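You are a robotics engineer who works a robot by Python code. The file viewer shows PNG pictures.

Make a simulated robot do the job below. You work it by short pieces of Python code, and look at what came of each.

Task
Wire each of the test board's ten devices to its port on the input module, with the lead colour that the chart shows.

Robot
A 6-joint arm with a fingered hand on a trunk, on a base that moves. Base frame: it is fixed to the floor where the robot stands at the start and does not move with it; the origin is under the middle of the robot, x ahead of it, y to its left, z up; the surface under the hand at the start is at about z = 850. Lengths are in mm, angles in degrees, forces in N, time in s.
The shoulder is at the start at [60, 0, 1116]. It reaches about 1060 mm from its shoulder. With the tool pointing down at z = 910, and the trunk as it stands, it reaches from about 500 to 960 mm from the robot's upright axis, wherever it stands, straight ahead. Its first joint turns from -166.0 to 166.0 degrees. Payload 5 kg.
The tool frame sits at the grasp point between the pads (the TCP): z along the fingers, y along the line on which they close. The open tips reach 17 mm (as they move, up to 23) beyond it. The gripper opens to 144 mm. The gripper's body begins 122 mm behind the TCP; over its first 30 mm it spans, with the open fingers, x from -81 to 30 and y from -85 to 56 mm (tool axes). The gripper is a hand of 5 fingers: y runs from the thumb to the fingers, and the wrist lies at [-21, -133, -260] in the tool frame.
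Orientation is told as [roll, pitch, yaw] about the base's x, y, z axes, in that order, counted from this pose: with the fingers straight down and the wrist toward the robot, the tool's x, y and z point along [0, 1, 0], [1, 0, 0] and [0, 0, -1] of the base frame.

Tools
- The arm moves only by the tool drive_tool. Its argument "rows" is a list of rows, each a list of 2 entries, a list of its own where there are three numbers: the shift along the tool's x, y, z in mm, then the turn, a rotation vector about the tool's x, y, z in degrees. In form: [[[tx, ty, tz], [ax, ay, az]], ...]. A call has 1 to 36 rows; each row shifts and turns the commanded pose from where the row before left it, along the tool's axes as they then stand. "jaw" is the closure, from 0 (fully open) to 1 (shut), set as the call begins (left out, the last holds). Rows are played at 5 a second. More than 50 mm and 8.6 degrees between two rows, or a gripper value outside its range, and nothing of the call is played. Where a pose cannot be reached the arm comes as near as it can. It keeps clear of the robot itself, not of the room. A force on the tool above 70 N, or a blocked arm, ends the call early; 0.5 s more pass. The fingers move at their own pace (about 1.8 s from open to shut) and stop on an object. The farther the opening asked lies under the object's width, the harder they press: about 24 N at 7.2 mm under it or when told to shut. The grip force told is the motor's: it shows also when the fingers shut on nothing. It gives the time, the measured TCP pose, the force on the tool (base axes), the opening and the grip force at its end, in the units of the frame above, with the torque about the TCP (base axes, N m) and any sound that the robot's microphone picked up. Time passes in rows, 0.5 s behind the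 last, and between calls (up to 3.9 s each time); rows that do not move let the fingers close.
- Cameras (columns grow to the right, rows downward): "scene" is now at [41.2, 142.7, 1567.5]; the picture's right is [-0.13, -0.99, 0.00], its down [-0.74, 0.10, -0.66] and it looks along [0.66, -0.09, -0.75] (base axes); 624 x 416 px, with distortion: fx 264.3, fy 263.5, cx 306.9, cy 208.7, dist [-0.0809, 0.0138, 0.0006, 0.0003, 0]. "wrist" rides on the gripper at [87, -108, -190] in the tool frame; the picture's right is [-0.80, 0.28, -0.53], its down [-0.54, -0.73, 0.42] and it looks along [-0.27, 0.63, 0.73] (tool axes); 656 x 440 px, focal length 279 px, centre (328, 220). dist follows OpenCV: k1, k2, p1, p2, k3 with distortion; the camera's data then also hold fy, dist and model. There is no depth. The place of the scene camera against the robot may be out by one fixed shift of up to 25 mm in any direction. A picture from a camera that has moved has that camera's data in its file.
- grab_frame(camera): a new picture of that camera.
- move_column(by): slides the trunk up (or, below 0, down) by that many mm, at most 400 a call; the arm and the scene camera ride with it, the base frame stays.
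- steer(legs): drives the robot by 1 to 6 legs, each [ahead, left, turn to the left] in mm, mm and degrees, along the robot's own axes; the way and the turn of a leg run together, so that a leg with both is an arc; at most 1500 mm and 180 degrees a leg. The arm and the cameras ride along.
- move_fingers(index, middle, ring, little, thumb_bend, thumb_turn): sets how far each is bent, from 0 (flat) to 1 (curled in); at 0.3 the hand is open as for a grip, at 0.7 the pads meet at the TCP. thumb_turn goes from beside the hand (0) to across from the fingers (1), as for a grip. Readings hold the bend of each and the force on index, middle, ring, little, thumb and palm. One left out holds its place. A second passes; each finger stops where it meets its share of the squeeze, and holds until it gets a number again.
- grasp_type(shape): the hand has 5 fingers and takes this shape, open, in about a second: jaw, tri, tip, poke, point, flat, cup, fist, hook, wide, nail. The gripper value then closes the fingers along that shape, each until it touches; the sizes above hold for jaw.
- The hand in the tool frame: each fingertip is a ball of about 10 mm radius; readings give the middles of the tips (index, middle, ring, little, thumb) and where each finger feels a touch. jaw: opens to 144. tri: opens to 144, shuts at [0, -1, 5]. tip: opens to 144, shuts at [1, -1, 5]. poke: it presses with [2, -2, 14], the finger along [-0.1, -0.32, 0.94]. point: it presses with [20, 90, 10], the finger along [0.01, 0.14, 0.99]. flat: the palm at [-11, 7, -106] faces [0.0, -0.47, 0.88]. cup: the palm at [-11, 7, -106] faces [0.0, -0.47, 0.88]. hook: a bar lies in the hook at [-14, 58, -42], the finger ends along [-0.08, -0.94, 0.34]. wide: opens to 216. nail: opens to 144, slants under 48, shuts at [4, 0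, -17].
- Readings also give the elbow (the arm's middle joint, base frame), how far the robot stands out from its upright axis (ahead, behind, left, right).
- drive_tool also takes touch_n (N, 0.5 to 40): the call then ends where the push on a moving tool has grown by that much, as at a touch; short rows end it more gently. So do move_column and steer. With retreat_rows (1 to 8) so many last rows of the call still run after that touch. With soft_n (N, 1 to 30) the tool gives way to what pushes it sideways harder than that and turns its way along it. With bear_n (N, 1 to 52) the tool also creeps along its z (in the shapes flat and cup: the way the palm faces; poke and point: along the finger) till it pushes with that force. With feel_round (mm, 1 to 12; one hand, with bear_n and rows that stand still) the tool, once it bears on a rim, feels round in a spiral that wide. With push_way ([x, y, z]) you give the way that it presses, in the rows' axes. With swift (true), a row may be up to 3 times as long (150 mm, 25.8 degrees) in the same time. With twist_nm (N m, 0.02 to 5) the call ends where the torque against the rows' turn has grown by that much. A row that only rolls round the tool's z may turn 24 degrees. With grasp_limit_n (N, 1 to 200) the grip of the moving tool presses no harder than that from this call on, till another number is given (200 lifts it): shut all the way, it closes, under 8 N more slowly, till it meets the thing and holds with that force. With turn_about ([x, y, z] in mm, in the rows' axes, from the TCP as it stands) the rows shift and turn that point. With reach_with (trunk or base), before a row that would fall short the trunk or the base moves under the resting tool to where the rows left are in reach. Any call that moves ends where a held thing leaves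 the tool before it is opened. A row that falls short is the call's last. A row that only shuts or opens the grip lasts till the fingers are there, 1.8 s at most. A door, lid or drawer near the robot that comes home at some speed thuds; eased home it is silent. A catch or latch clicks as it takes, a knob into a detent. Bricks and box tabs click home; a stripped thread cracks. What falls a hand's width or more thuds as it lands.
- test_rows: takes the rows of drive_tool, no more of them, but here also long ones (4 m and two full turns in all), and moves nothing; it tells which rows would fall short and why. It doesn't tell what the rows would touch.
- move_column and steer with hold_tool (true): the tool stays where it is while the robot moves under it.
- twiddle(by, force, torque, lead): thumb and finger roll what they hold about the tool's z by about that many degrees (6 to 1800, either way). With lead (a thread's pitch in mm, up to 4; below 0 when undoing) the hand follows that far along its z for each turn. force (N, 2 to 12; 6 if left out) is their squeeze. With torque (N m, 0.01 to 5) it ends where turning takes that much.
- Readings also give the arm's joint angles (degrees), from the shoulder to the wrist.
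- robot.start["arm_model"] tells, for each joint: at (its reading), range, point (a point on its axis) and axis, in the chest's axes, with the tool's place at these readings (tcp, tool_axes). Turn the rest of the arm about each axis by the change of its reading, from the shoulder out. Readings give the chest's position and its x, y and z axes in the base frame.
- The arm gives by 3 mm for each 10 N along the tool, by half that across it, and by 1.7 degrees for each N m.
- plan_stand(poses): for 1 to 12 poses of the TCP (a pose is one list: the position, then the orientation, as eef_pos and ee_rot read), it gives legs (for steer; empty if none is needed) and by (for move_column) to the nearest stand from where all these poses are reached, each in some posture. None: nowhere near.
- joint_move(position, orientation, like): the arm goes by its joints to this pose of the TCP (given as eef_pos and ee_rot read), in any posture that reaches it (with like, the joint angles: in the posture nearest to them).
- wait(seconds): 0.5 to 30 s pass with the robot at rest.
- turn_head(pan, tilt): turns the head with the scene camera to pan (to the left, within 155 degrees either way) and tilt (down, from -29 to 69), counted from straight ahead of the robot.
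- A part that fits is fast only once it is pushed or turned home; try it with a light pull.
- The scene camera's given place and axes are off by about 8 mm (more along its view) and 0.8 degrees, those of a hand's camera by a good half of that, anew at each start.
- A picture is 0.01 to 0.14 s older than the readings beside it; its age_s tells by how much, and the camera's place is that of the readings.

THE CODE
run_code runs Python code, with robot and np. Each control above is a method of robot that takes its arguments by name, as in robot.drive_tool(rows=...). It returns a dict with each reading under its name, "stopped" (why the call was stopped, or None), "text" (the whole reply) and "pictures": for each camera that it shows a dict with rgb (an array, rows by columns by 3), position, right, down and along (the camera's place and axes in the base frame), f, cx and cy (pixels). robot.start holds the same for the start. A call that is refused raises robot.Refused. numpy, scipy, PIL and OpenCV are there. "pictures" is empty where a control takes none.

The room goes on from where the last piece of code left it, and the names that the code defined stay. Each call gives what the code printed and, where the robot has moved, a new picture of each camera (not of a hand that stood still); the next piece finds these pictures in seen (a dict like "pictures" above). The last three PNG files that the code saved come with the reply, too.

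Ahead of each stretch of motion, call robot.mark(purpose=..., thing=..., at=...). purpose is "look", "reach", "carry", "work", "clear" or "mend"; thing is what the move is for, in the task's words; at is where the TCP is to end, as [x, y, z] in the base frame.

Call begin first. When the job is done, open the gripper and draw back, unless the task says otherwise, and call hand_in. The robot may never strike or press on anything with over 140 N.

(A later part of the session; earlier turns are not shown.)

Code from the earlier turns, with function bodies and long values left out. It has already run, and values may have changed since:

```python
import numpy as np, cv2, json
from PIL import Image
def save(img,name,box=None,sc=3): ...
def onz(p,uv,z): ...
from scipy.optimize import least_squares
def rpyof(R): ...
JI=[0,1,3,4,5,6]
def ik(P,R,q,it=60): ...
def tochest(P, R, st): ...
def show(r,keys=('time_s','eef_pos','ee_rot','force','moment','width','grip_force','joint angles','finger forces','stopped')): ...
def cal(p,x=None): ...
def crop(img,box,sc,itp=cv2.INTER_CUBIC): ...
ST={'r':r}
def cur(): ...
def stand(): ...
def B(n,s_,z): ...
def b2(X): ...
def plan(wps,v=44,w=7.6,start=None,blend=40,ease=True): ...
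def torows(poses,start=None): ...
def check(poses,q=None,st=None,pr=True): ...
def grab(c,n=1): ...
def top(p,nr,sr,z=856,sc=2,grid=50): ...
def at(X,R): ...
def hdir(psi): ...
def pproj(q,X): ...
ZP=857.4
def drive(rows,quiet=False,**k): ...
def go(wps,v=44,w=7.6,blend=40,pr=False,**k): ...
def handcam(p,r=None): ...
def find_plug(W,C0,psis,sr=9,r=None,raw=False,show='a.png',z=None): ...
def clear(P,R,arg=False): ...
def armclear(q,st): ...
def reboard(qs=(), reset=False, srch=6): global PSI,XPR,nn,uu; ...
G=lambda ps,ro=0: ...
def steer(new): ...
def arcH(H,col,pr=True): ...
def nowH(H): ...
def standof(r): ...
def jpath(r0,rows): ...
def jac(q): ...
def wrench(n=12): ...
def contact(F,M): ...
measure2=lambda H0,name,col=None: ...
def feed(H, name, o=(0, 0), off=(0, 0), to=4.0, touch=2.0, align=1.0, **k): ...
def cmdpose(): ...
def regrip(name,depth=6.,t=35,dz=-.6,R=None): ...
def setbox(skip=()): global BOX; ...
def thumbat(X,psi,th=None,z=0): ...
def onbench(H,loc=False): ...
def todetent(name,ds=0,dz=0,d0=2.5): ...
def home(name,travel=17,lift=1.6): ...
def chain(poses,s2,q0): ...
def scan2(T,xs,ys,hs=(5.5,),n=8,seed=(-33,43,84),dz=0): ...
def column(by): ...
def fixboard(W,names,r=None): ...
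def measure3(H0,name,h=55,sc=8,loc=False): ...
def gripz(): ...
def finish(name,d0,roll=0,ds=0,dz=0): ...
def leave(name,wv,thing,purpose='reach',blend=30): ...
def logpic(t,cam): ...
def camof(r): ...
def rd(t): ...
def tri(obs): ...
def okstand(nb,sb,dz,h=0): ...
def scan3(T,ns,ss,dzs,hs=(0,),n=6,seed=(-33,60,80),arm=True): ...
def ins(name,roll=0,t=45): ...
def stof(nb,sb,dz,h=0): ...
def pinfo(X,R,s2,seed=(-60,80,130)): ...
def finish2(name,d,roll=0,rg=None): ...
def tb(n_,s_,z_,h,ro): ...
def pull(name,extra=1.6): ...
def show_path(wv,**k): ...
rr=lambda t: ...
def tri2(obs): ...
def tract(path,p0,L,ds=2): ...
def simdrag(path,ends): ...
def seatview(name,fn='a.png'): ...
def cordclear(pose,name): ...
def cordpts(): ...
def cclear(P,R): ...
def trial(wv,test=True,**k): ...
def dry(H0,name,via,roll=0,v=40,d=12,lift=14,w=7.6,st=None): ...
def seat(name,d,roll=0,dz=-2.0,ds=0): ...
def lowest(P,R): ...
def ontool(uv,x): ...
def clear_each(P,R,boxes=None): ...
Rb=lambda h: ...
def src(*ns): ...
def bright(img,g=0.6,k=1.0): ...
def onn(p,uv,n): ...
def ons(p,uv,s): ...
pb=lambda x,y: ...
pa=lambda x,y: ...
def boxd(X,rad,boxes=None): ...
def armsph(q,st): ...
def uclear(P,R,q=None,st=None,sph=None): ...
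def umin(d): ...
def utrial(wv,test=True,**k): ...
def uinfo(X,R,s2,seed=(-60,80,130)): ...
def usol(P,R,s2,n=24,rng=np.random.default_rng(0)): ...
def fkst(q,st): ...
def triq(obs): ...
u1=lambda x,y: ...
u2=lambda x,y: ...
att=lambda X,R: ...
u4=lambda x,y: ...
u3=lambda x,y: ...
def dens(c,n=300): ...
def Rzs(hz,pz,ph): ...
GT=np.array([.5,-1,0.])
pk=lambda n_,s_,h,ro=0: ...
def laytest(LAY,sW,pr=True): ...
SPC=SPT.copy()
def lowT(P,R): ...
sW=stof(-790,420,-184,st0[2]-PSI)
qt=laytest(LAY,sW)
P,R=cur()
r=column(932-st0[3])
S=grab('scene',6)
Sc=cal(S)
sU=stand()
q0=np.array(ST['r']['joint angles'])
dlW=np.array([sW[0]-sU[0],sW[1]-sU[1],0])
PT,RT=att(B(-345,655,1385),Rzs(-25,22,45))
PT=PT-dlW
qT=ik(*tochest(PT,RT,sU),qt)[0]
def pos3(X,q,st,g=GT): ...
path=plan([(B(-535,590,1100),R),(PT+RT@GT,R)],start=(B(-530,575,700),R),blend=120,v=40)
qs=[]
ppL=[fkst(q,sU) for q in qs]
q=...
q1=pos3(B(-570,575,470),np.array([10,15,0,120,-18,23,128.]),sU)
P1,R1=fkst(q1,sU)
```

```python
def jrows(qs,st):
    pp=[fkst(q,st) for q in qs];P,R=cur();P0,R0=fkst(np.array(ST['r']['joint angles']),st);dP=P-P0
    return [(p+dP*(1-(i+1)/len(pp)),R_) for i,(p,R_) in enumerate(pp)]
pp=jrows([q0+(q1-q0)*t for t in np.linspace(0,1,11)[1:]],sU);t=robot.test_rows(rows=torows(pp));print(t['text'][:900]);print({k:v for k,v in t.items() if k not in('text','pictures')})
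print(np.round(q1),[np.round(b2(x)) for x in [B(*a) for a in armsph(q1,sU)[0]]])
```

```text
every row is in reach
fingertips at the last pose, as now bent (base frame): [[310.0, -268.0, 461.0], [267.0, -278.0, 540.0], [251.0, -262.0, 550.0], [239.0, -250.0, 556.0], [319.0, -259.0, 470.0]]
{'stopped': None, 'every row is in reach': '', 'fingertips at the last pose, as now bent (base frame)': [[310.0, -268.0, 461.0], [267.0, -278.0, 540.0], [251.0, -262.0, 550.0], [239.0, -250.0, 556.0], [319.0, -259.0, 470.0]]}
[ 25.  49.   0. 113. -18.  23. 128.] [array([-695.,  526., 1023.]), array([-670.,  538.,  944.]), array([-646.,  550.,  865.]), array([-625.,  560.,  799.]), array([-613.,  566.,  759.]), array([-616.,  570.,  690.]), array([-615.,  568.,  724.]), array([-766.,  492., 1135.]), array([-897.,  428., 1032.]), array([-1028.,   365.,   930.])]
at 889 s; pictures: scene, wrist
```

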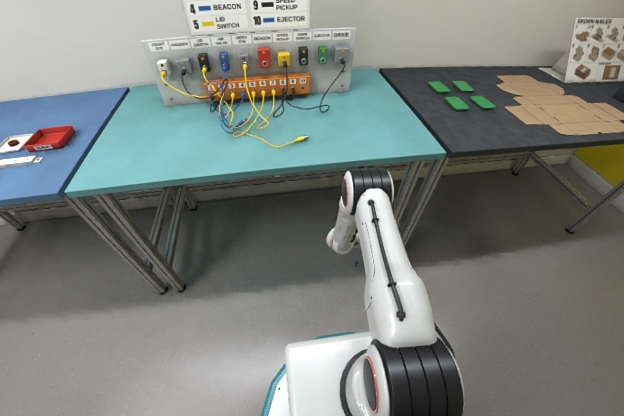

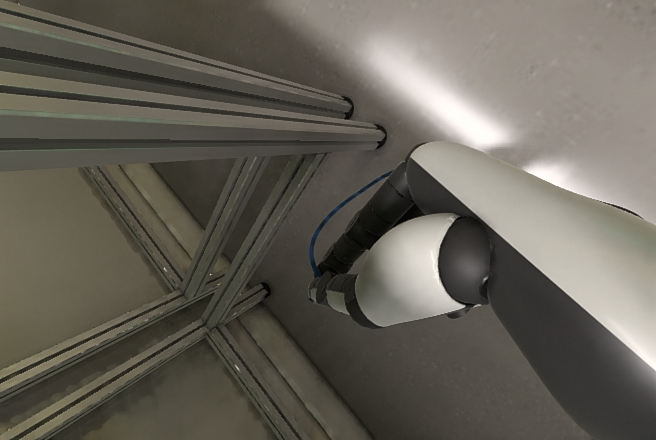

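```python
qsA=[q0+(q1-q0)*t for t in np.r_[.05,.14,.25,.36,.47,.58,.69,.8,.9,1.]]
path=plan([(B(-560,580,620),R),(B(-540,590,1100),R),(PT+RT@GT,R)],start=(B(-570,575,470),R),blend=120,v=42,ease=False);qsB=[];q=q1.copy()
for i,(X,_) in enumerate(path):
    t=(i+1)/len(path);q[4:]=q1[4:]+(qT[4:]-q1[4:])*t;q=pos3(X,q,sU);qsB.append(q.copy())
qsB=qsB[:-1]+[(qsB[-2]*.35+qsB[-1]*.65),qsB[-1]]
ppA=jrows(qsA,sU);ppB=[fkst(q,sU) for q in qsB];rows=torows(ppA+ppB);print(len(rows),max(np.linalg.norm(r_[0]) for r_ in rows),max(np.linalg.norm(r_[1]) for r_ in rows))
print([umin(uclear(*fkst(q,sU),q,sU,sph=SPC)) for q in qsA+qsB]);print([np.round(q[JI]).astype(int).tolist() for q in qsB[::3]])
print(robot.test_rows(rows=rows[:36])['text'][:500])
o=check(ppA+ppB);print([np.round(x[0][4:]).astype(int).tolist() for x in o[:14]])
```

```text
34 44.33316441446516 6.436836257044294
['a_top92', 'a_top92', 'a_top87', 'a_top87', 'a_top92', 'a_top92', 'a_top96', 'a_top102', 'a_top109', 'top117', 'top89', 'top75', 'top72', 'top71', 'top84', 'top85', 'top81', 'top81', 'top82', 'top85', 'top103', 'top131', 'top161', 'top195', 'top232', 'top270', 'top310', 'top350', 'top390', 'top431', 'top471', 'a_top502', 'a_top502', 'a_top502']
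[[24, 43, 115, -20, 27, 127], [22, 26, 119, -27, 39, 126], [19, 10, 121, -34, 50, 124], [17, -2, 118, -41, 62, 123], [14, -9, 111, -48, 74, 121], [12, -14, 101, -55, 86, 120], [10, -17, 91, -62, 97, 118], [10, -17, 76, -69, 109, 116]]
every row is in reach
fingertips at the last pose, as now bent (base frame): [[241.0, -302.0, 1379.0], [168.0, -257.0, 1409.0], [160.0, -236.0, 1400.0], [155.0, -220.0, 1393.0], [247.0, -292.0, 1388.0]]
n 34 end q [10.0, -17.0, 70.0, -71.0, 113.0, 116.0] max err 0.0002 min sv 0.02 max dq 8.3 qmin [6.0, -18.0, 70.0, -71.0, -40.0, 116.0] qmax [25.0, 77.0, 121.0, 51.0, 113.0, 134.0]
[[51, -40, 134], [44, -34, 133], [36, -26, 133], [28, -19, 132], [20, -12, 131], [12, -5, 131], [5, 3, 130], [-3, 10, 129], [-11, 16, 129], [-18, 23, 128], [-20, 27, 127], [-23, 31, 127], [-25, 35, 126], [-27, 39, 126]]
at 889 s; pictures: scene, wrist
```

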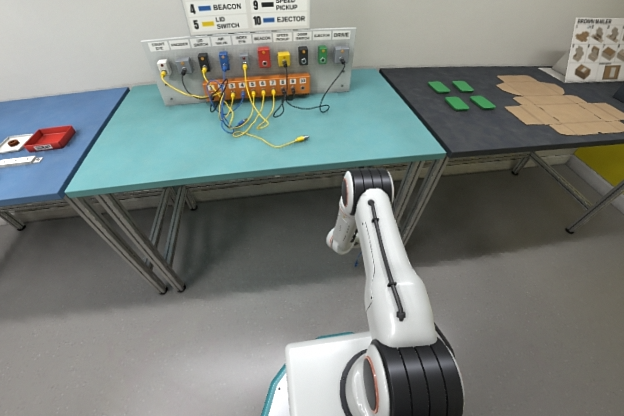

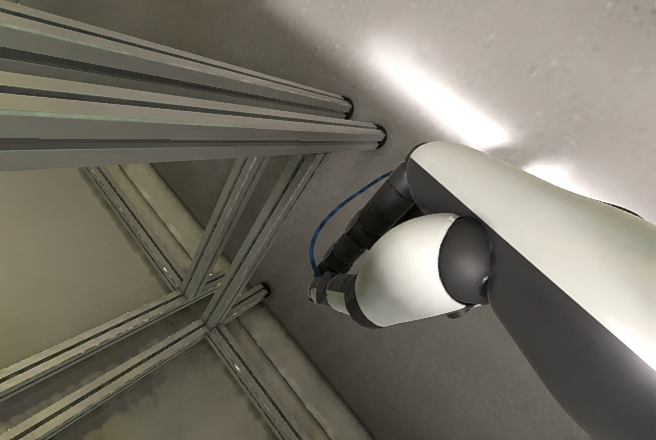

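```python
robot.mark(purpose='mend',thing='blue lead: lifting it back to the bench',at=PT.tolist())
r=drive(rows);print(r['joint angles'],b2(cur()[0]))
W=grab('wrist',1);S=grab('scene',1);save(S['rgb'],'a.png',sc=2)
```

```text
t 896.2 rot [60.3, 41.3, -129.9] F [-0.3, 0.1, -0.2] Fm None M [0.02, 0.03, -0.03] w 0.1 g 20.0 ff [0.1, 0.0] stop  []
[9.9, -17.0, 0.0, 70.7, -70.3, 112.5, 116.1] [-645.04  599.63 1380.8 ]
at 897 s; pictures: scene, wrist, a.png
```

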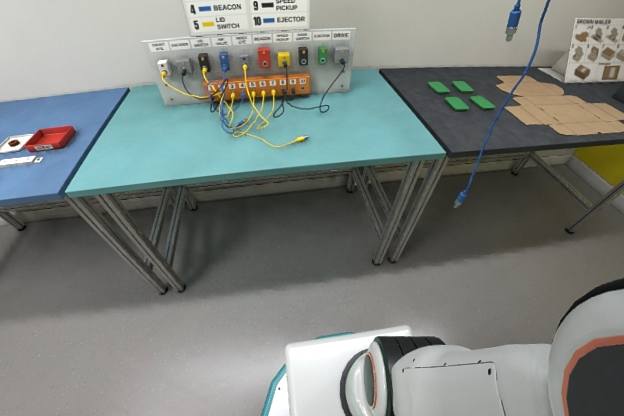

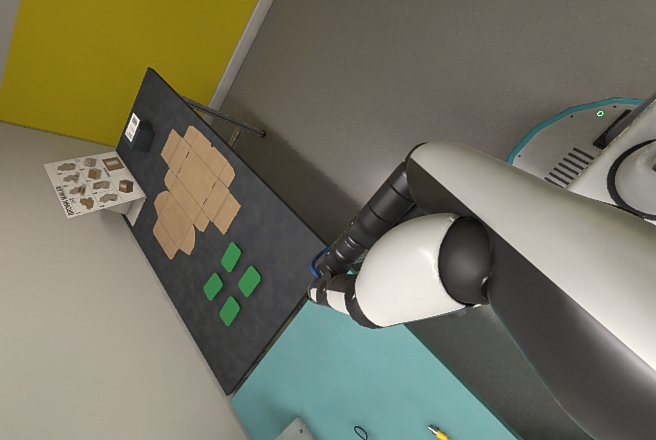

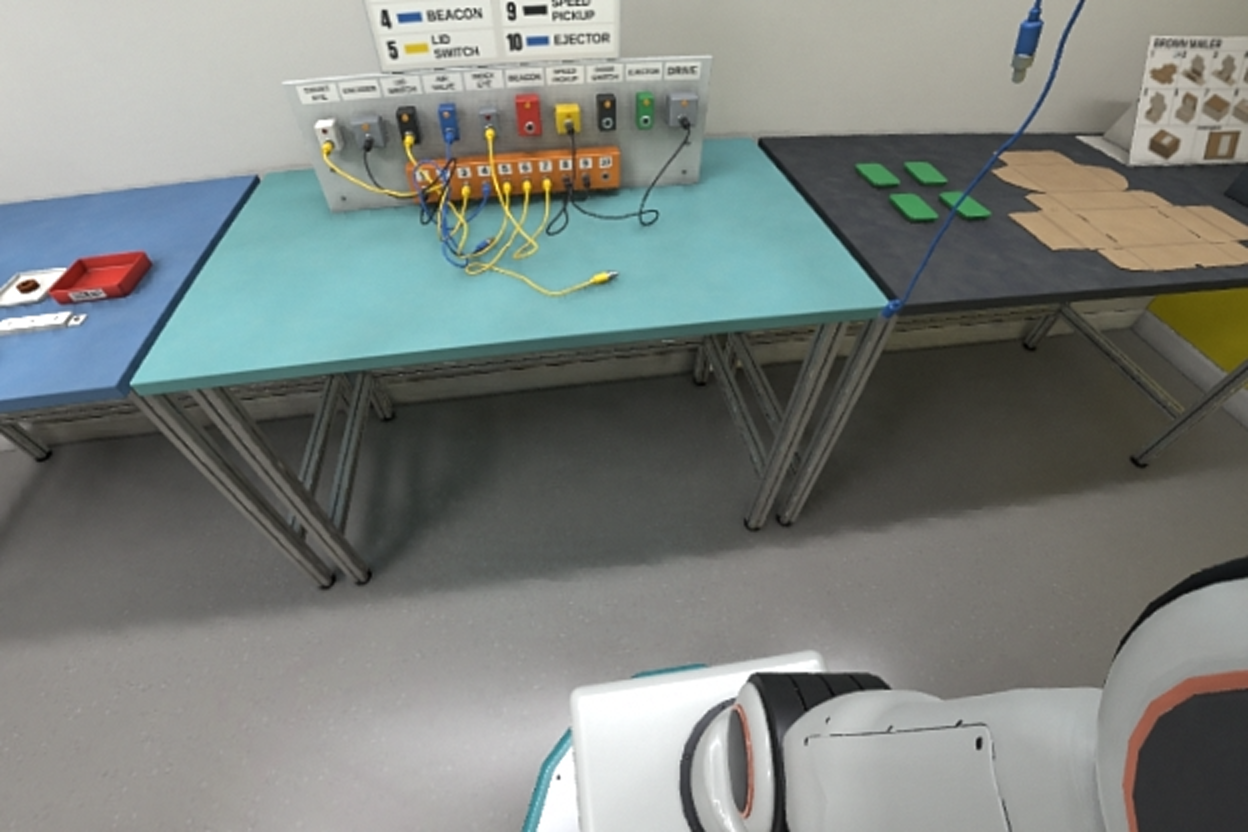

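```python
def bluetip(p,box):
    a=p['rgb'].astype(float);m=(a[...,2]-a[...,0]>45)&(a[...,2]-a[...,1]>25);mm=np.zeros_like(m);mm[box[1]:box[3],box[0]:box[2]]=True;ys,xs=np.nonzero(m&mm);k=ys>=ys.max()-4;return xs[k].mean(),ys[k].mean()
us=[]
for i in range(10):
    g=robot.grab_frame(camera='scene');p=g['pictures']['scene'];us.append(bluetip(p,(380,100,560,290)))
print(np.round(us).tolist(),g.get('time_s'))
um=np.mean(us,0);Sc=cal(p);print([np.round(onn(Sc,um,n_)) for n_ in(-620,-645,-670)])
print('B',np.round(onn(Sc,(509,40),-645)))
```

```text
[[444.0, 158.0], [451.0, 181.0], [453.0, 184.0], [444.0, 160.0], [453.0, 187.0], [450.0, 177.0], [446.0, 166.0], [455.0, 190.0], [448.0, 168.0], [448.0, 173.0]] None
[array([-620.,  651.,  929.]), array([-645.,  626.,  954.]), array([-670.,  601.,  980.])]
B [-645.  610. 1252.]
at 906 s; pictures: none, as the robot has not moved
```

```python
x,y,h=ST['r']['robot x, y, heading'];b=B(-785,415,0);P,R=cur()
robot.mark(purpose='mend',thing='blue lead: carrying it back over the bench',at=(P+[b[0]-x,b[1]-y,0]).tolist())
r=steer((b[0],b[1],h));print(b2(cur()[0]),b2([*stand()[:2],0]),stand(),r.get('heard'))
us=[]
for i in range(12):
    g=robot.grab_frame(camera='scene');p=g['pictures']['scene'];us.append(bluetip(p,(380,100,560,290)))
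print(np.round(us).tolist());S=p;save(S['rgb'],'a.png',sc=2)
Sc=cal(S);print([np.round(b2(onz(Sc,u,950))).tolist() for u in us])
```

```text
t 908.8 [98.6, -124.5, 4.5] None [-0.8, 0.1, -0.3]
[-332.43  648.48 1380.7 ] [-776.36  413.48    0.  ] (92.9, -121.8, np.float64(4.45627048488363), 928.9) None
[[454.0, 187.0], [443.0, 159.0], [455.0, 190.0], [450.0, 176.0], [445.0, 165.0], [456.0, 192.0], [447.0, 167.0], [447.0, 172.0], [454.0, 187.0], [445.0, 163.0], [453.0, 187.0], [451.0, 179.0]]
[[-369.0, 669.0, 950.0], [-267.0, 696.0, 950.0], [-378.0, 666.0, 950.0], [-334.0, 676.0, 950.0], [-293.0, 686.0, 950.0], [-385.0, 665.0, 950.0], [-298.0, 687.0, 950.0], [-319.0, 678.0, 950.0], [-369.0, 669.0, 950.0], [-283.0, 691.0, 950.0], [-368.0, 666.0, 950.0], [-341.0, 676.0, 950.0]]
at 915 s; pictures: scene, wrist, a.png
```

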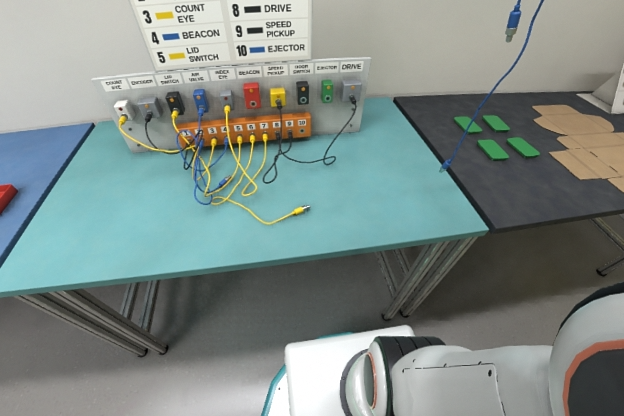

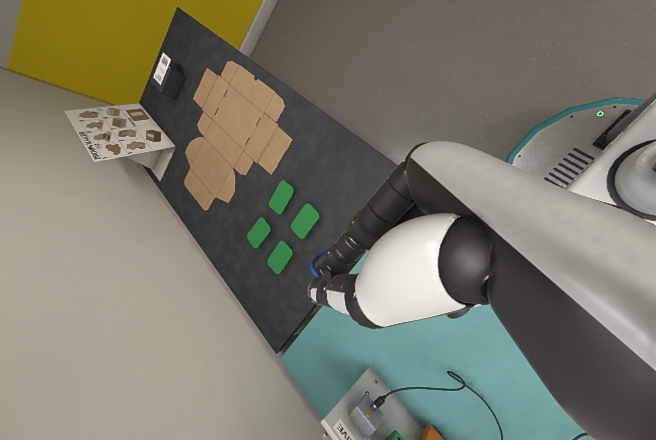

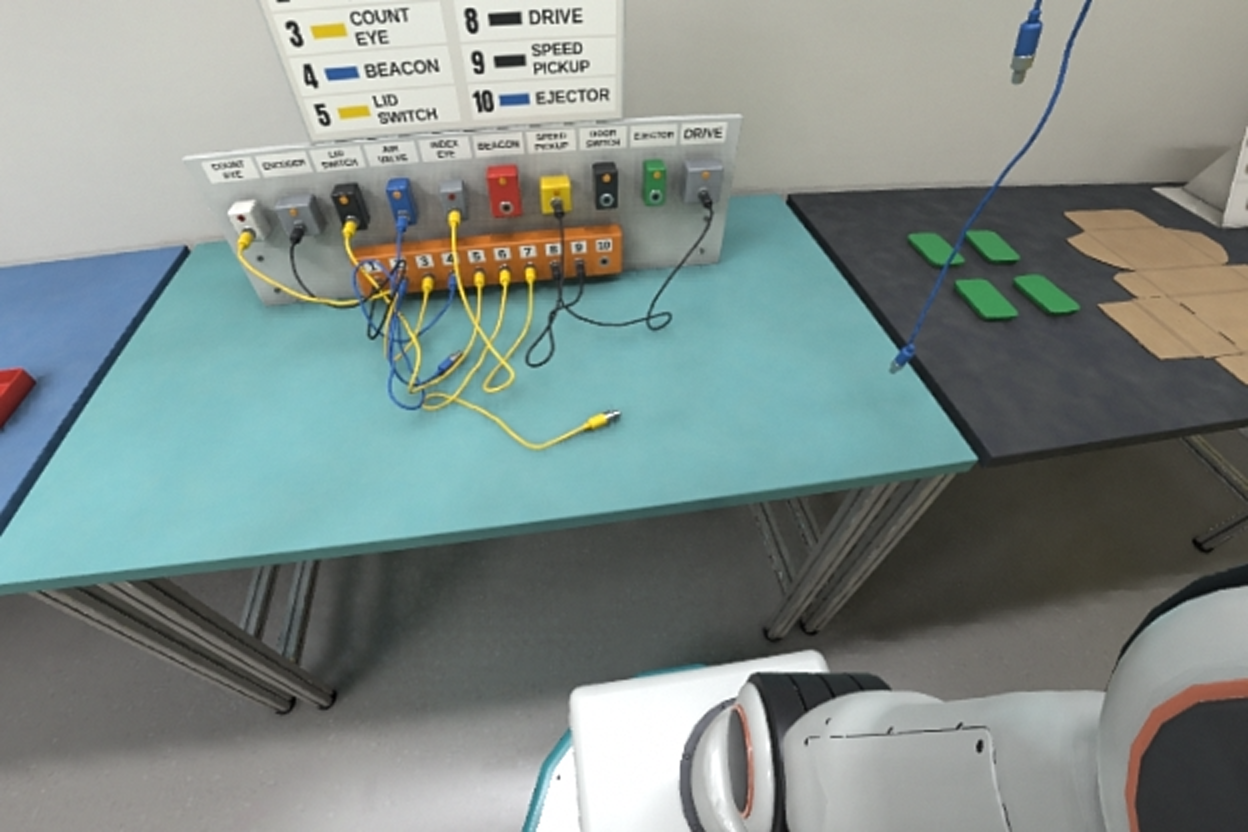

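```python
reboard([grab('scene',3)],reset=True)
LAY=[((-190,655,1335),Rzs(-25,26,45)),((-190,655,1290),Rzs(-25,30,45)),((-275,655,1215),Rzs(-25,40,46)),((-350,625,1120),Rzs(-25,52,48)),((-380,545,1025),Rzs(-22,62,52)),((-310,495,935),Rzs(-20,66,60)),((-225,490,880),Rzs(-20,66,66))]
wv=[att(B(*X),R_) for X,R_ in LAY];setbox()
pp=plan(wv,v=24,blend=35);o=check(pp)
for p,x in list(zip(pp,o))[::3]: print(np.round(b2(p[0])).astype(int),np.round(x[0][JI]).astype(int).tolist(),'sv%.2f'%x[2],int(clear(*p)),int(armclear(x[0],stand())),int(cclear(*p)),int(lowT(*p)-850))
print(len(pp),robot.test_rows(rows=torows(pp)[:36])['text'][:100])
```

```text
seen ['p10', 'd6', 'd9']
board shift [-0.7, 0.26, -0.02] cost 0.0 of 15 frames [[0.1, -0.0, -0.0]]
n 33 end q [-0.0, 12.0, 98.0, -42.0, 102.0, 149.0] max err 0.0 min sv 0.22 max dq 4.3 qmin [-1.0, -19.0, 60.0, -70.0, 102.0, 117.0] qmax [12.0, 12.0, 111.0, -42.0, 119.0, 149.0]
[-319  649 1377] [10, -16, 70, -70, 112, 117] sv0.26 400 444 458 484
[-251  652 1354] [8, -6, 65, -70, 111, 120] sv0.24 340 373 403 464
[-194  655 1317] [8, 2, 60, -70, 111, 121] sv0.22 294 309 347 432
[-227  655 1257] [9, -3, 72, -67, 111, 121] sv0.26 311 324 327 382
[-279  652 1209] [12, -10, 83, -65, 112, 118] sv0.30 324 356 326 339
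[-323  636 1155] [12, -14, 93, -64, 114, 117] sv0.33 316 371 306 285
[-357  608 1099] [10, -18, 102, -64, 117, 118] sv0.36 304 376 284 230
[-374  563 1046] [5, -19, 109, -62, 119, 122] sv0.38 289 347 259 177
[-355  526  991] [1, -13, 111, -56, 115, 132] sv0.39 254 297 209 122
[-312  499  940] [-1, -4, 109, -49, 109, 141] sv0.39 203 249 150 70
[-255  491  898] [-1, 7, 102, -44, 104, 147] sv0.37 147 186 84 29
33 every row is in reach
fingertips at the last pose, as now bent (base frame): [[645.0, -150.0, 873.0]
at 921 s; pictures: scene, wrist
```

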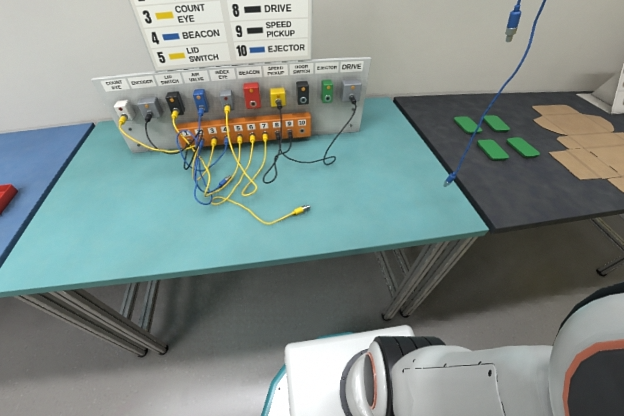

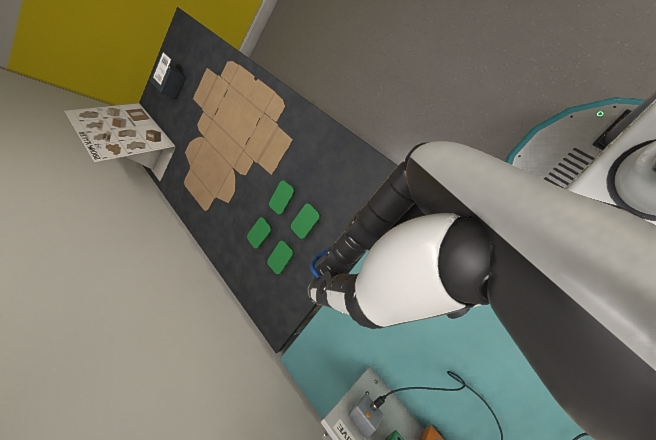

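```python
pp=plan(wv[:3],v=24,blend=30)
robot.mark(purpose='mend',thing='blue lead: laying it back on the bench',at=wv[-1][0].tolist())
r=drive(torows(pp));print(b2(cur()[0]))
S=grab('scene',3);Image.fromarray(crop(S['rgb'],(300,0,560,260),4)).save('a.png');Image.fromarray(top(S,(-450,50),(250,820))).save('b.png')
```

```text
t 925.2 rot [40.1, 33.7, -143.1] F [1.0, -0.6, 0.6] Fm None M [0.05, 0.02, 0.03] w 0.1 g 20.0 ff [0.1, 0.0] stop  []
[-276.3   652.85 1214.1 ]
at 927 s; pictures: scene, wrist, a.png, b.png
```

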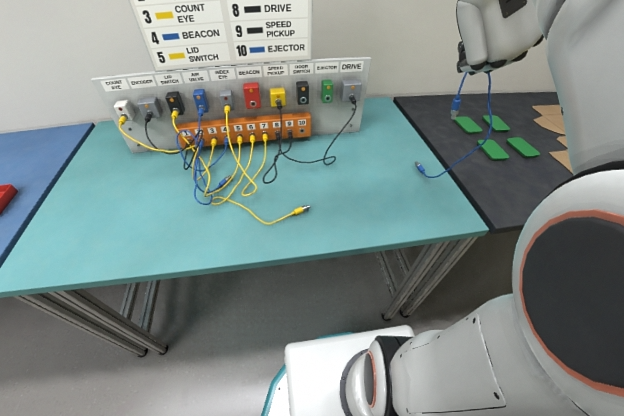

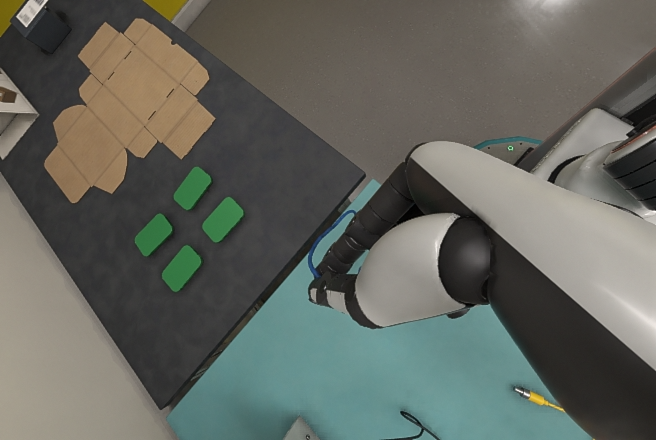

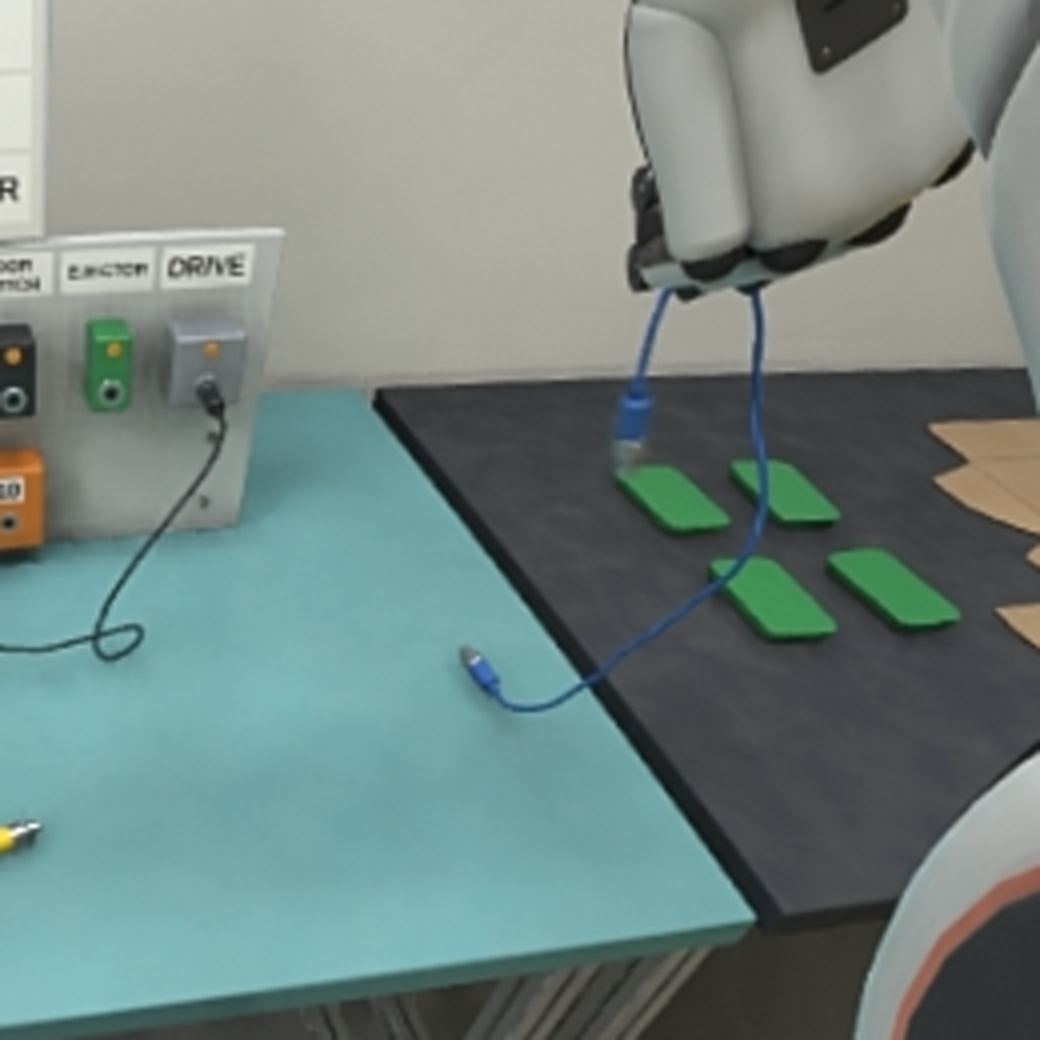

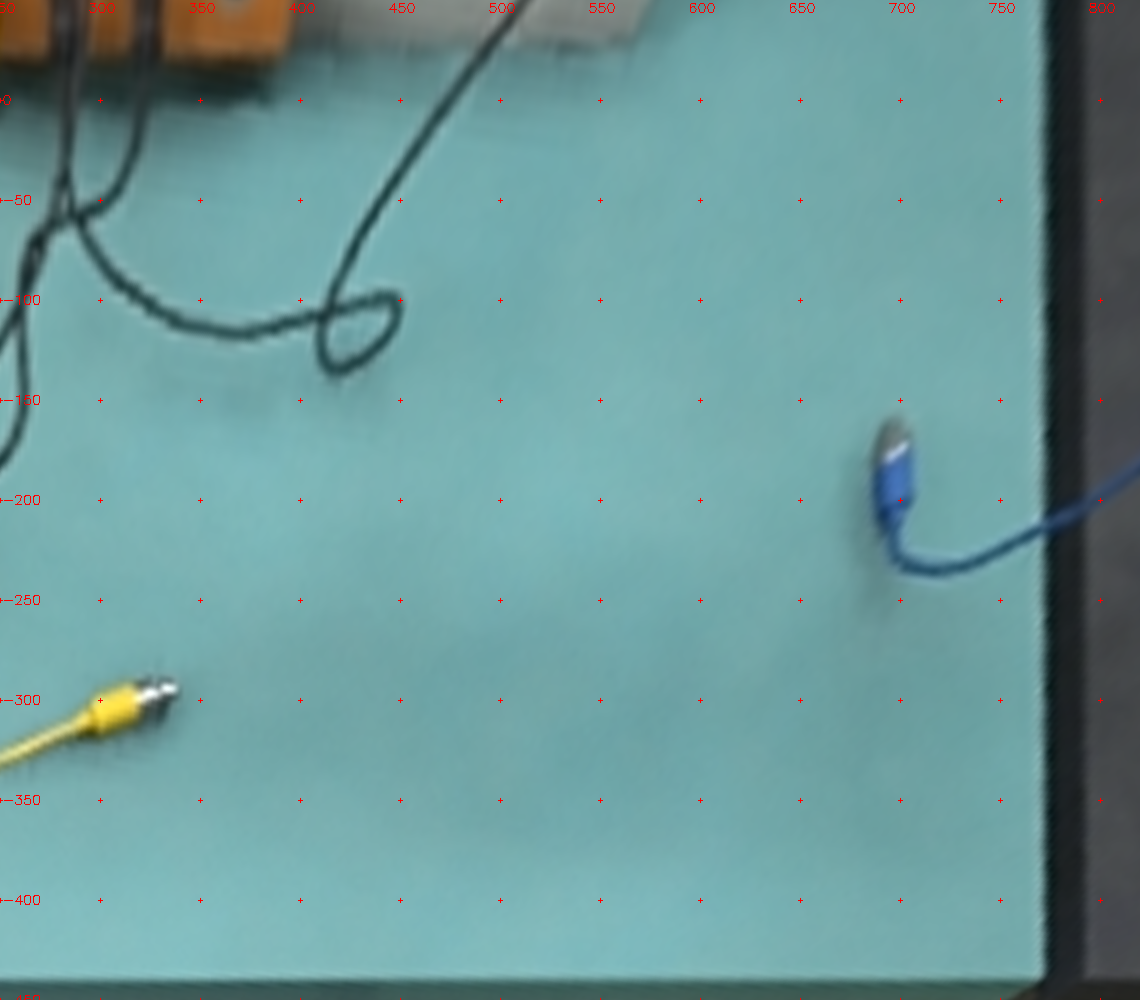

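```python
LAY=[((-365,630,1120),Rzs(-25,52,48)),((-365,545,1055),Rzs(-22,60,48)),((-205,480,1000),Rzs(-20,62,48)),((-195,478,968),Rzs(-20,62,48)),((-250,482,920),Rzs(-20,64,52)),((-300,486,880),Rzs(-20,66,56))]
wv=[att(B(*X),R_) for X,R_ in LAY]
pp=plan(wv,v=22,blend=22);o=check(pp)
print([(int(clear(*p)),int(cclear(*p)),int(lowT(*p)-850)) for p in pp[::2]]);t=robot.test_rows(rows=torows(pp)[:36])['text'];print(len(pp),t[:100])
if 'every row' in t:
    robot.mark(purpose='mend',thing='blue lead: laying it back on the bench',at=wv[-1][0].tolist())
    r=drive(torows(pp));print(b2(cur()[0]),r['joint angles'])
    S=grab('scene',3);W=grab('wrist',2);Image.fromarray(top(S,(-450,50),(250,820))).save('b.png')
```

```text
n 28 end q [-4.0, 0.0, 113.0, -45.0, 99.0, 147.0] max err 0.0 min sv 0.31 max dq 3.9 qmin [-7.0, -19.0, 85.0, -65.0, 99.0, 116.0] qmax [13.0, 10.0, 113.0, -45.0, 121.0, 147.0]
[(328, 326, 336), (326, 318, 306), (325, 311, 275), (321, 302, 244), (302, 278, 218), (285, 257, 192), (250, 219, 175), (210, 179, 162), (172, 142, 149), (137, 107, 136), (114, 74, 103), (135, 75, 71), (161, 94, 43), (190, 118, 16)]
28 every row is in reach
fingertips at the last pose, as now bent (base frame): [[568.0, -156.0, 874.0]
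t 935.0 rot [13.9, 19.6, -158.6] F [-0.9, 0.2, -0.5] Fm None M [-0.01, -0.03, 0.02] w 0.1 g 19.8 ff [0.0, 0.1] stop  []
[-304.12  488.15  881.4 ] [-3.3, -0.5, 0.0, 113.5, -45.6, 99.2, 146.6]
at 938 s; pictures: scene, wrist, b.png
```

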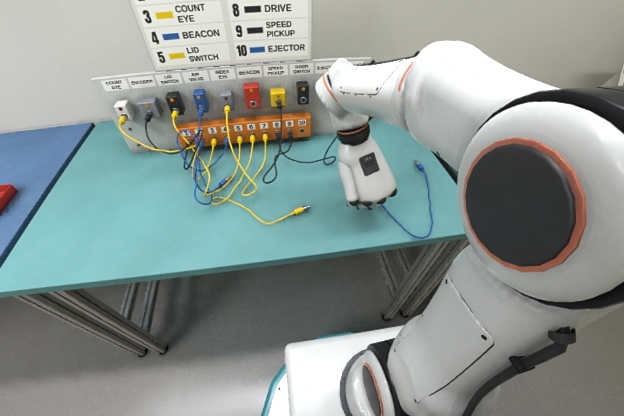

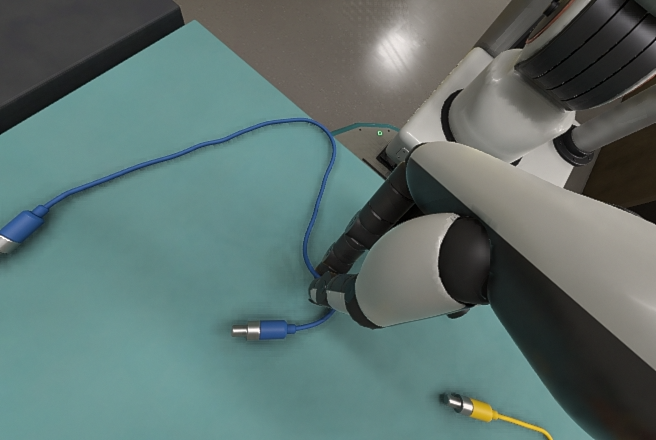

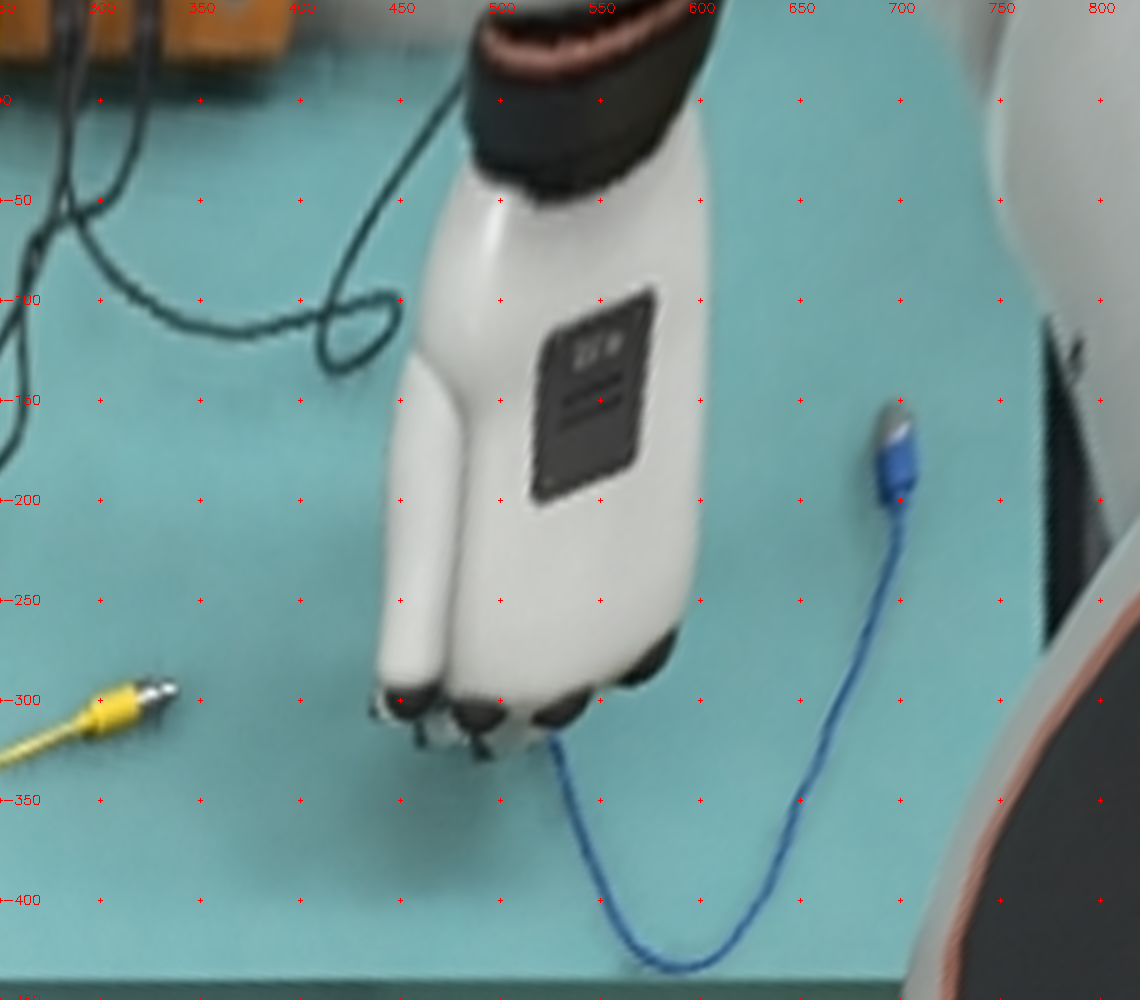

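```python
Wc=cal(handcam(W)[0]);C0=onz(Wc,(273,330),ZP);T0=onz(Wc,(236,331),ZP);ps0=np.degrees(np.arctan2(*(T0-C0)[[1,0]]));print(b2(C0),ps0)
C,ps=find_plug(W,C0,np.arange(ps0-12,ps0+13,4),6)
P,R=cur();hv=at(C+[0,0,75]-hdir(ps)*10,G(ps-3))
robot.mark(purpose='clear',thing='blue lead laid back on the bench',at=(P+[0,0,40]).tolist())
r=drive(torows([(P+[0,0,-4],R),(P+[0,0,-5],R),(P+[0,0,-4],R)]),jaw=0.87,quiet=True);P,R=cur()
wv=[(P+[0,0,30],R),hv];trial(wv,blend=20)
robot.mark(purpose='reach',thing='blue lead, first plug (for port 10)',at=at(C,G(ps-3))[0].tolist())
r=go(wv,blend=20);r=robot.grasp_type(shape='nail');ST['r']=r;print(r['fingertips'],r.get('heard'))
W=grab('wrist',3);S=grab('scene',2);C,ps=find_plug(W,C,np.arange(ps-30,ps+31,5),20)
```

```text
[-245.82  495.21  857.4 ] -45.834605440669044
plug [-246.34  495.6   857.4 ] psi -45.2 score 0.74
n 6 end q [-12.0, 12.0, 99.0, -73.0, 119.0, 126.0] max err 0.0 min sv 0.35 max dq 6.0 qmin [-12.0, -1.0, 99.0, -73.0, 102.0, 126.0] qmax [-3.0, 12.0, 111.0, -47.0, 119.0, 145.0]
clear [196, 185, 175, 166, 158, 156] 
cord [128, 119, 107, 96, 86, 82] 
dq [3, 5, 5, 5, 5, 2]
every row is in reach

t 941.9 rot [22.0, -0.2, -138.3] F [0.3, -0.4, 0.0] Fm None M [-0.02, 0.02, -0.01] w 20.5 g 0.0 ff [0.0, 0.0] stop  []
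[[0.4, 80.9, 4.4], [-11.9, -5.6, -66.3], [-34.5, -10.3, -79.3], [-52.0, -11.1, -87.9], [-0.6, -80.6, 3.1]] None
plug [-269.28  457.77  857.4 ] psi -114.0 score 0.15
at 946 s; pictures: scene, wrist, a.png
```

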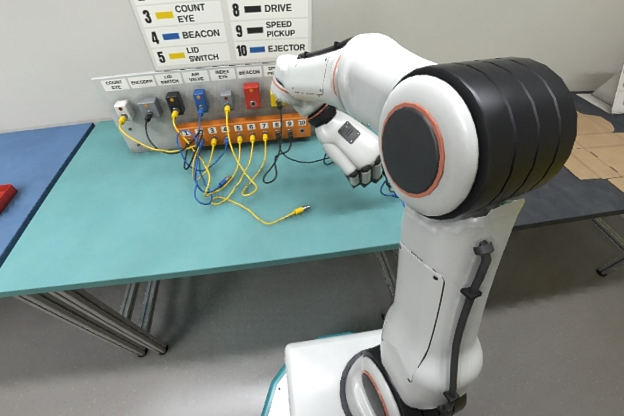

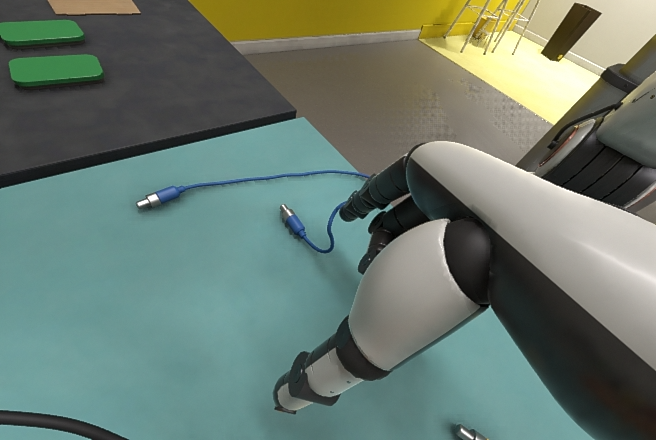

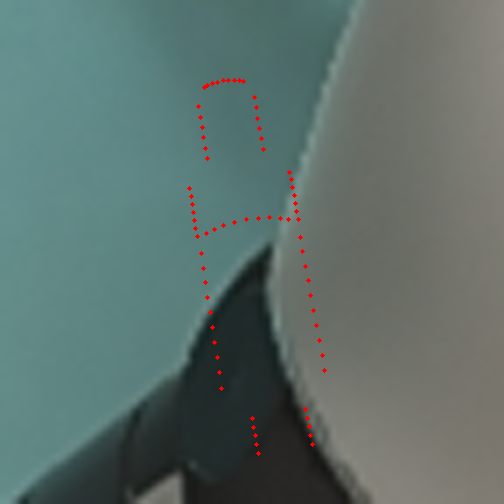

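```python
W=grab('wrist',4);Wc=cal(handcam(W)[0]);Image.fromarray(crop(W['rgb'],(260,160,400,270),8)).save('b.png')
C0=onz(Wc,(295,225),ZP);T0=onz(Wc,(283,206),ZP);ps0=np.degrees(np.arctan2(*(T0-C0)[[1,0]]));print(b2(C0),ps0,np.linalg.norm(T0-C0))
C,ps=find_plug(W,C0,np.arange(ps0-12,ps0+13,4),6)
Image.fromarray(top(handcam(W)[0],(-470,-100),(400,800),sc=2.5)).save('c.png')
```

```text
[-289.86  583.33  857.4 ] -89.58885662039998 31.770246547975372
plug [-290.4   582.81  857.4 ] psi -87.1 score 0.73
at 949 s; pictures: b.png, a.png, c.png
```

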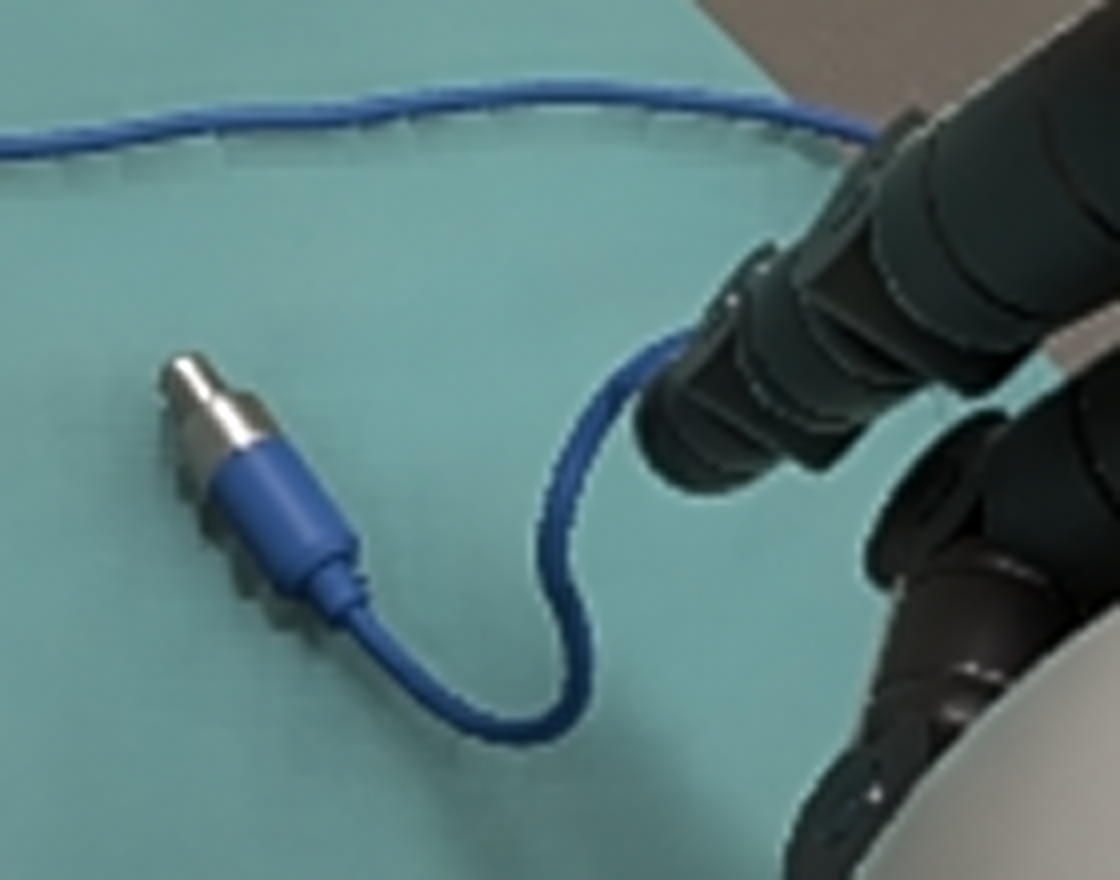

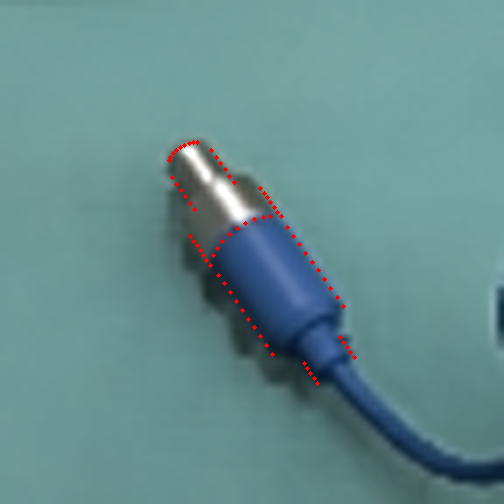

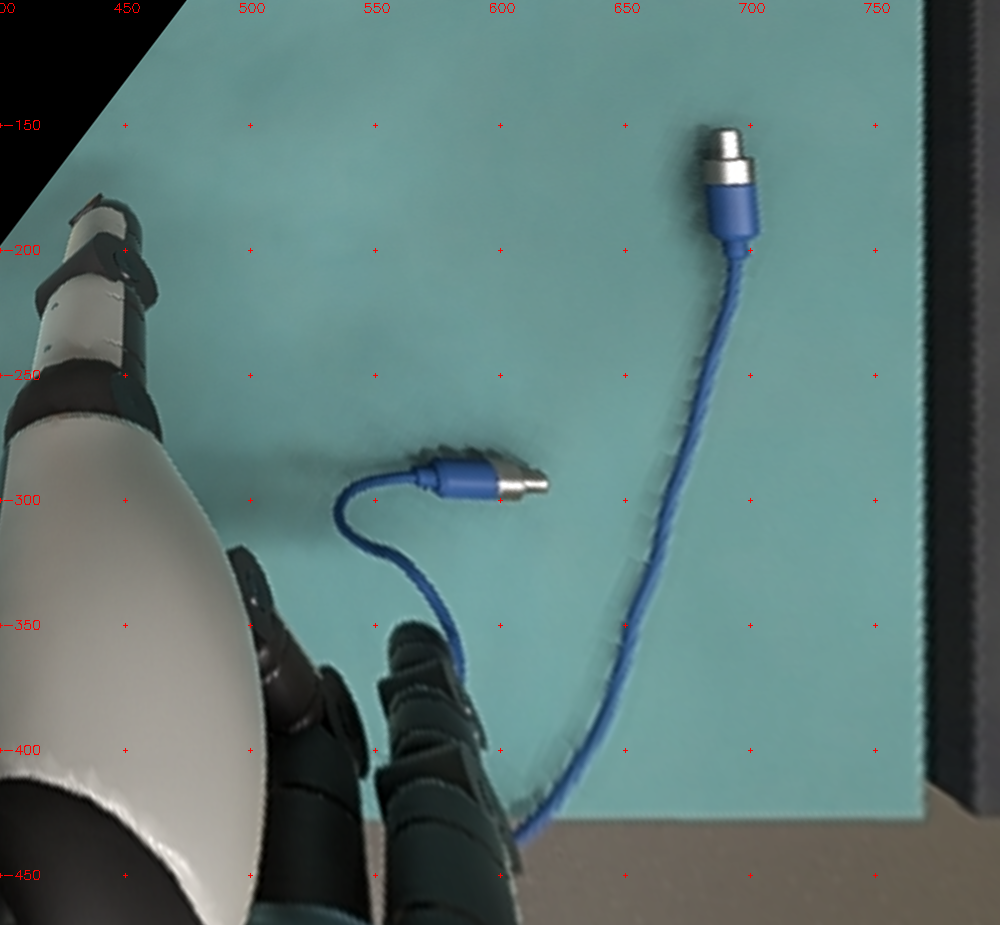

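```python
S=grab('scene',6);W=grab('wrist',8)
Image.fromarray(crop(S['rgb'],(335,150,425,230),12)).save('a.png')
Image.fromarray(crop(bright(W['rgb'],.8,1.5),(310,170,390,260),12)).save('b.png')
P,R=cur();it=P+R@np.array(ST['r']['fingertips'][0]);print('index tip',b2(it),'dist',np.linalg.norm(it-Wc['position']),'plug dist',np.linalg.norm(C-Wc['position']),b2(Wc['position']))
print(pproj(cal(S),it[None]),pproj(cal(S),C[None]))
for uv in((325,252),(332,240),(329,225),(335,210),(345,203)): print(uv,[np.round(b2(onz(Wc,uv,z))).astype(int).tolist() for z in(852,880,910)])
```

```text
index tip [-317.27  541.09  914.39] dist 287.1585108340705 plug dist 335.86575546928225 [-157.45  434.48 1127.82]
[[392.13 188.09]] [[397.85 194.56]]
(325, 252) [[-302, 537, 852], [-287, 526, 880], [-272, 515, 910]]
(332, 240) [[-320, 546, 852], [-303, 535, 880], [-286, 523, 910]]
(329, 225) [[-330, 566, 852], [-313, 552, 880], [-294, 538, 910]]
(335, 210) [[-352, 582, 852], [-333, 567, 880], [-311, 551, 910]]
(345, 203) [[-372, 585, 852], [-351, 570, 880], [-327, 553, 910]]
at 957 s; pictures: a.png, b.png
```

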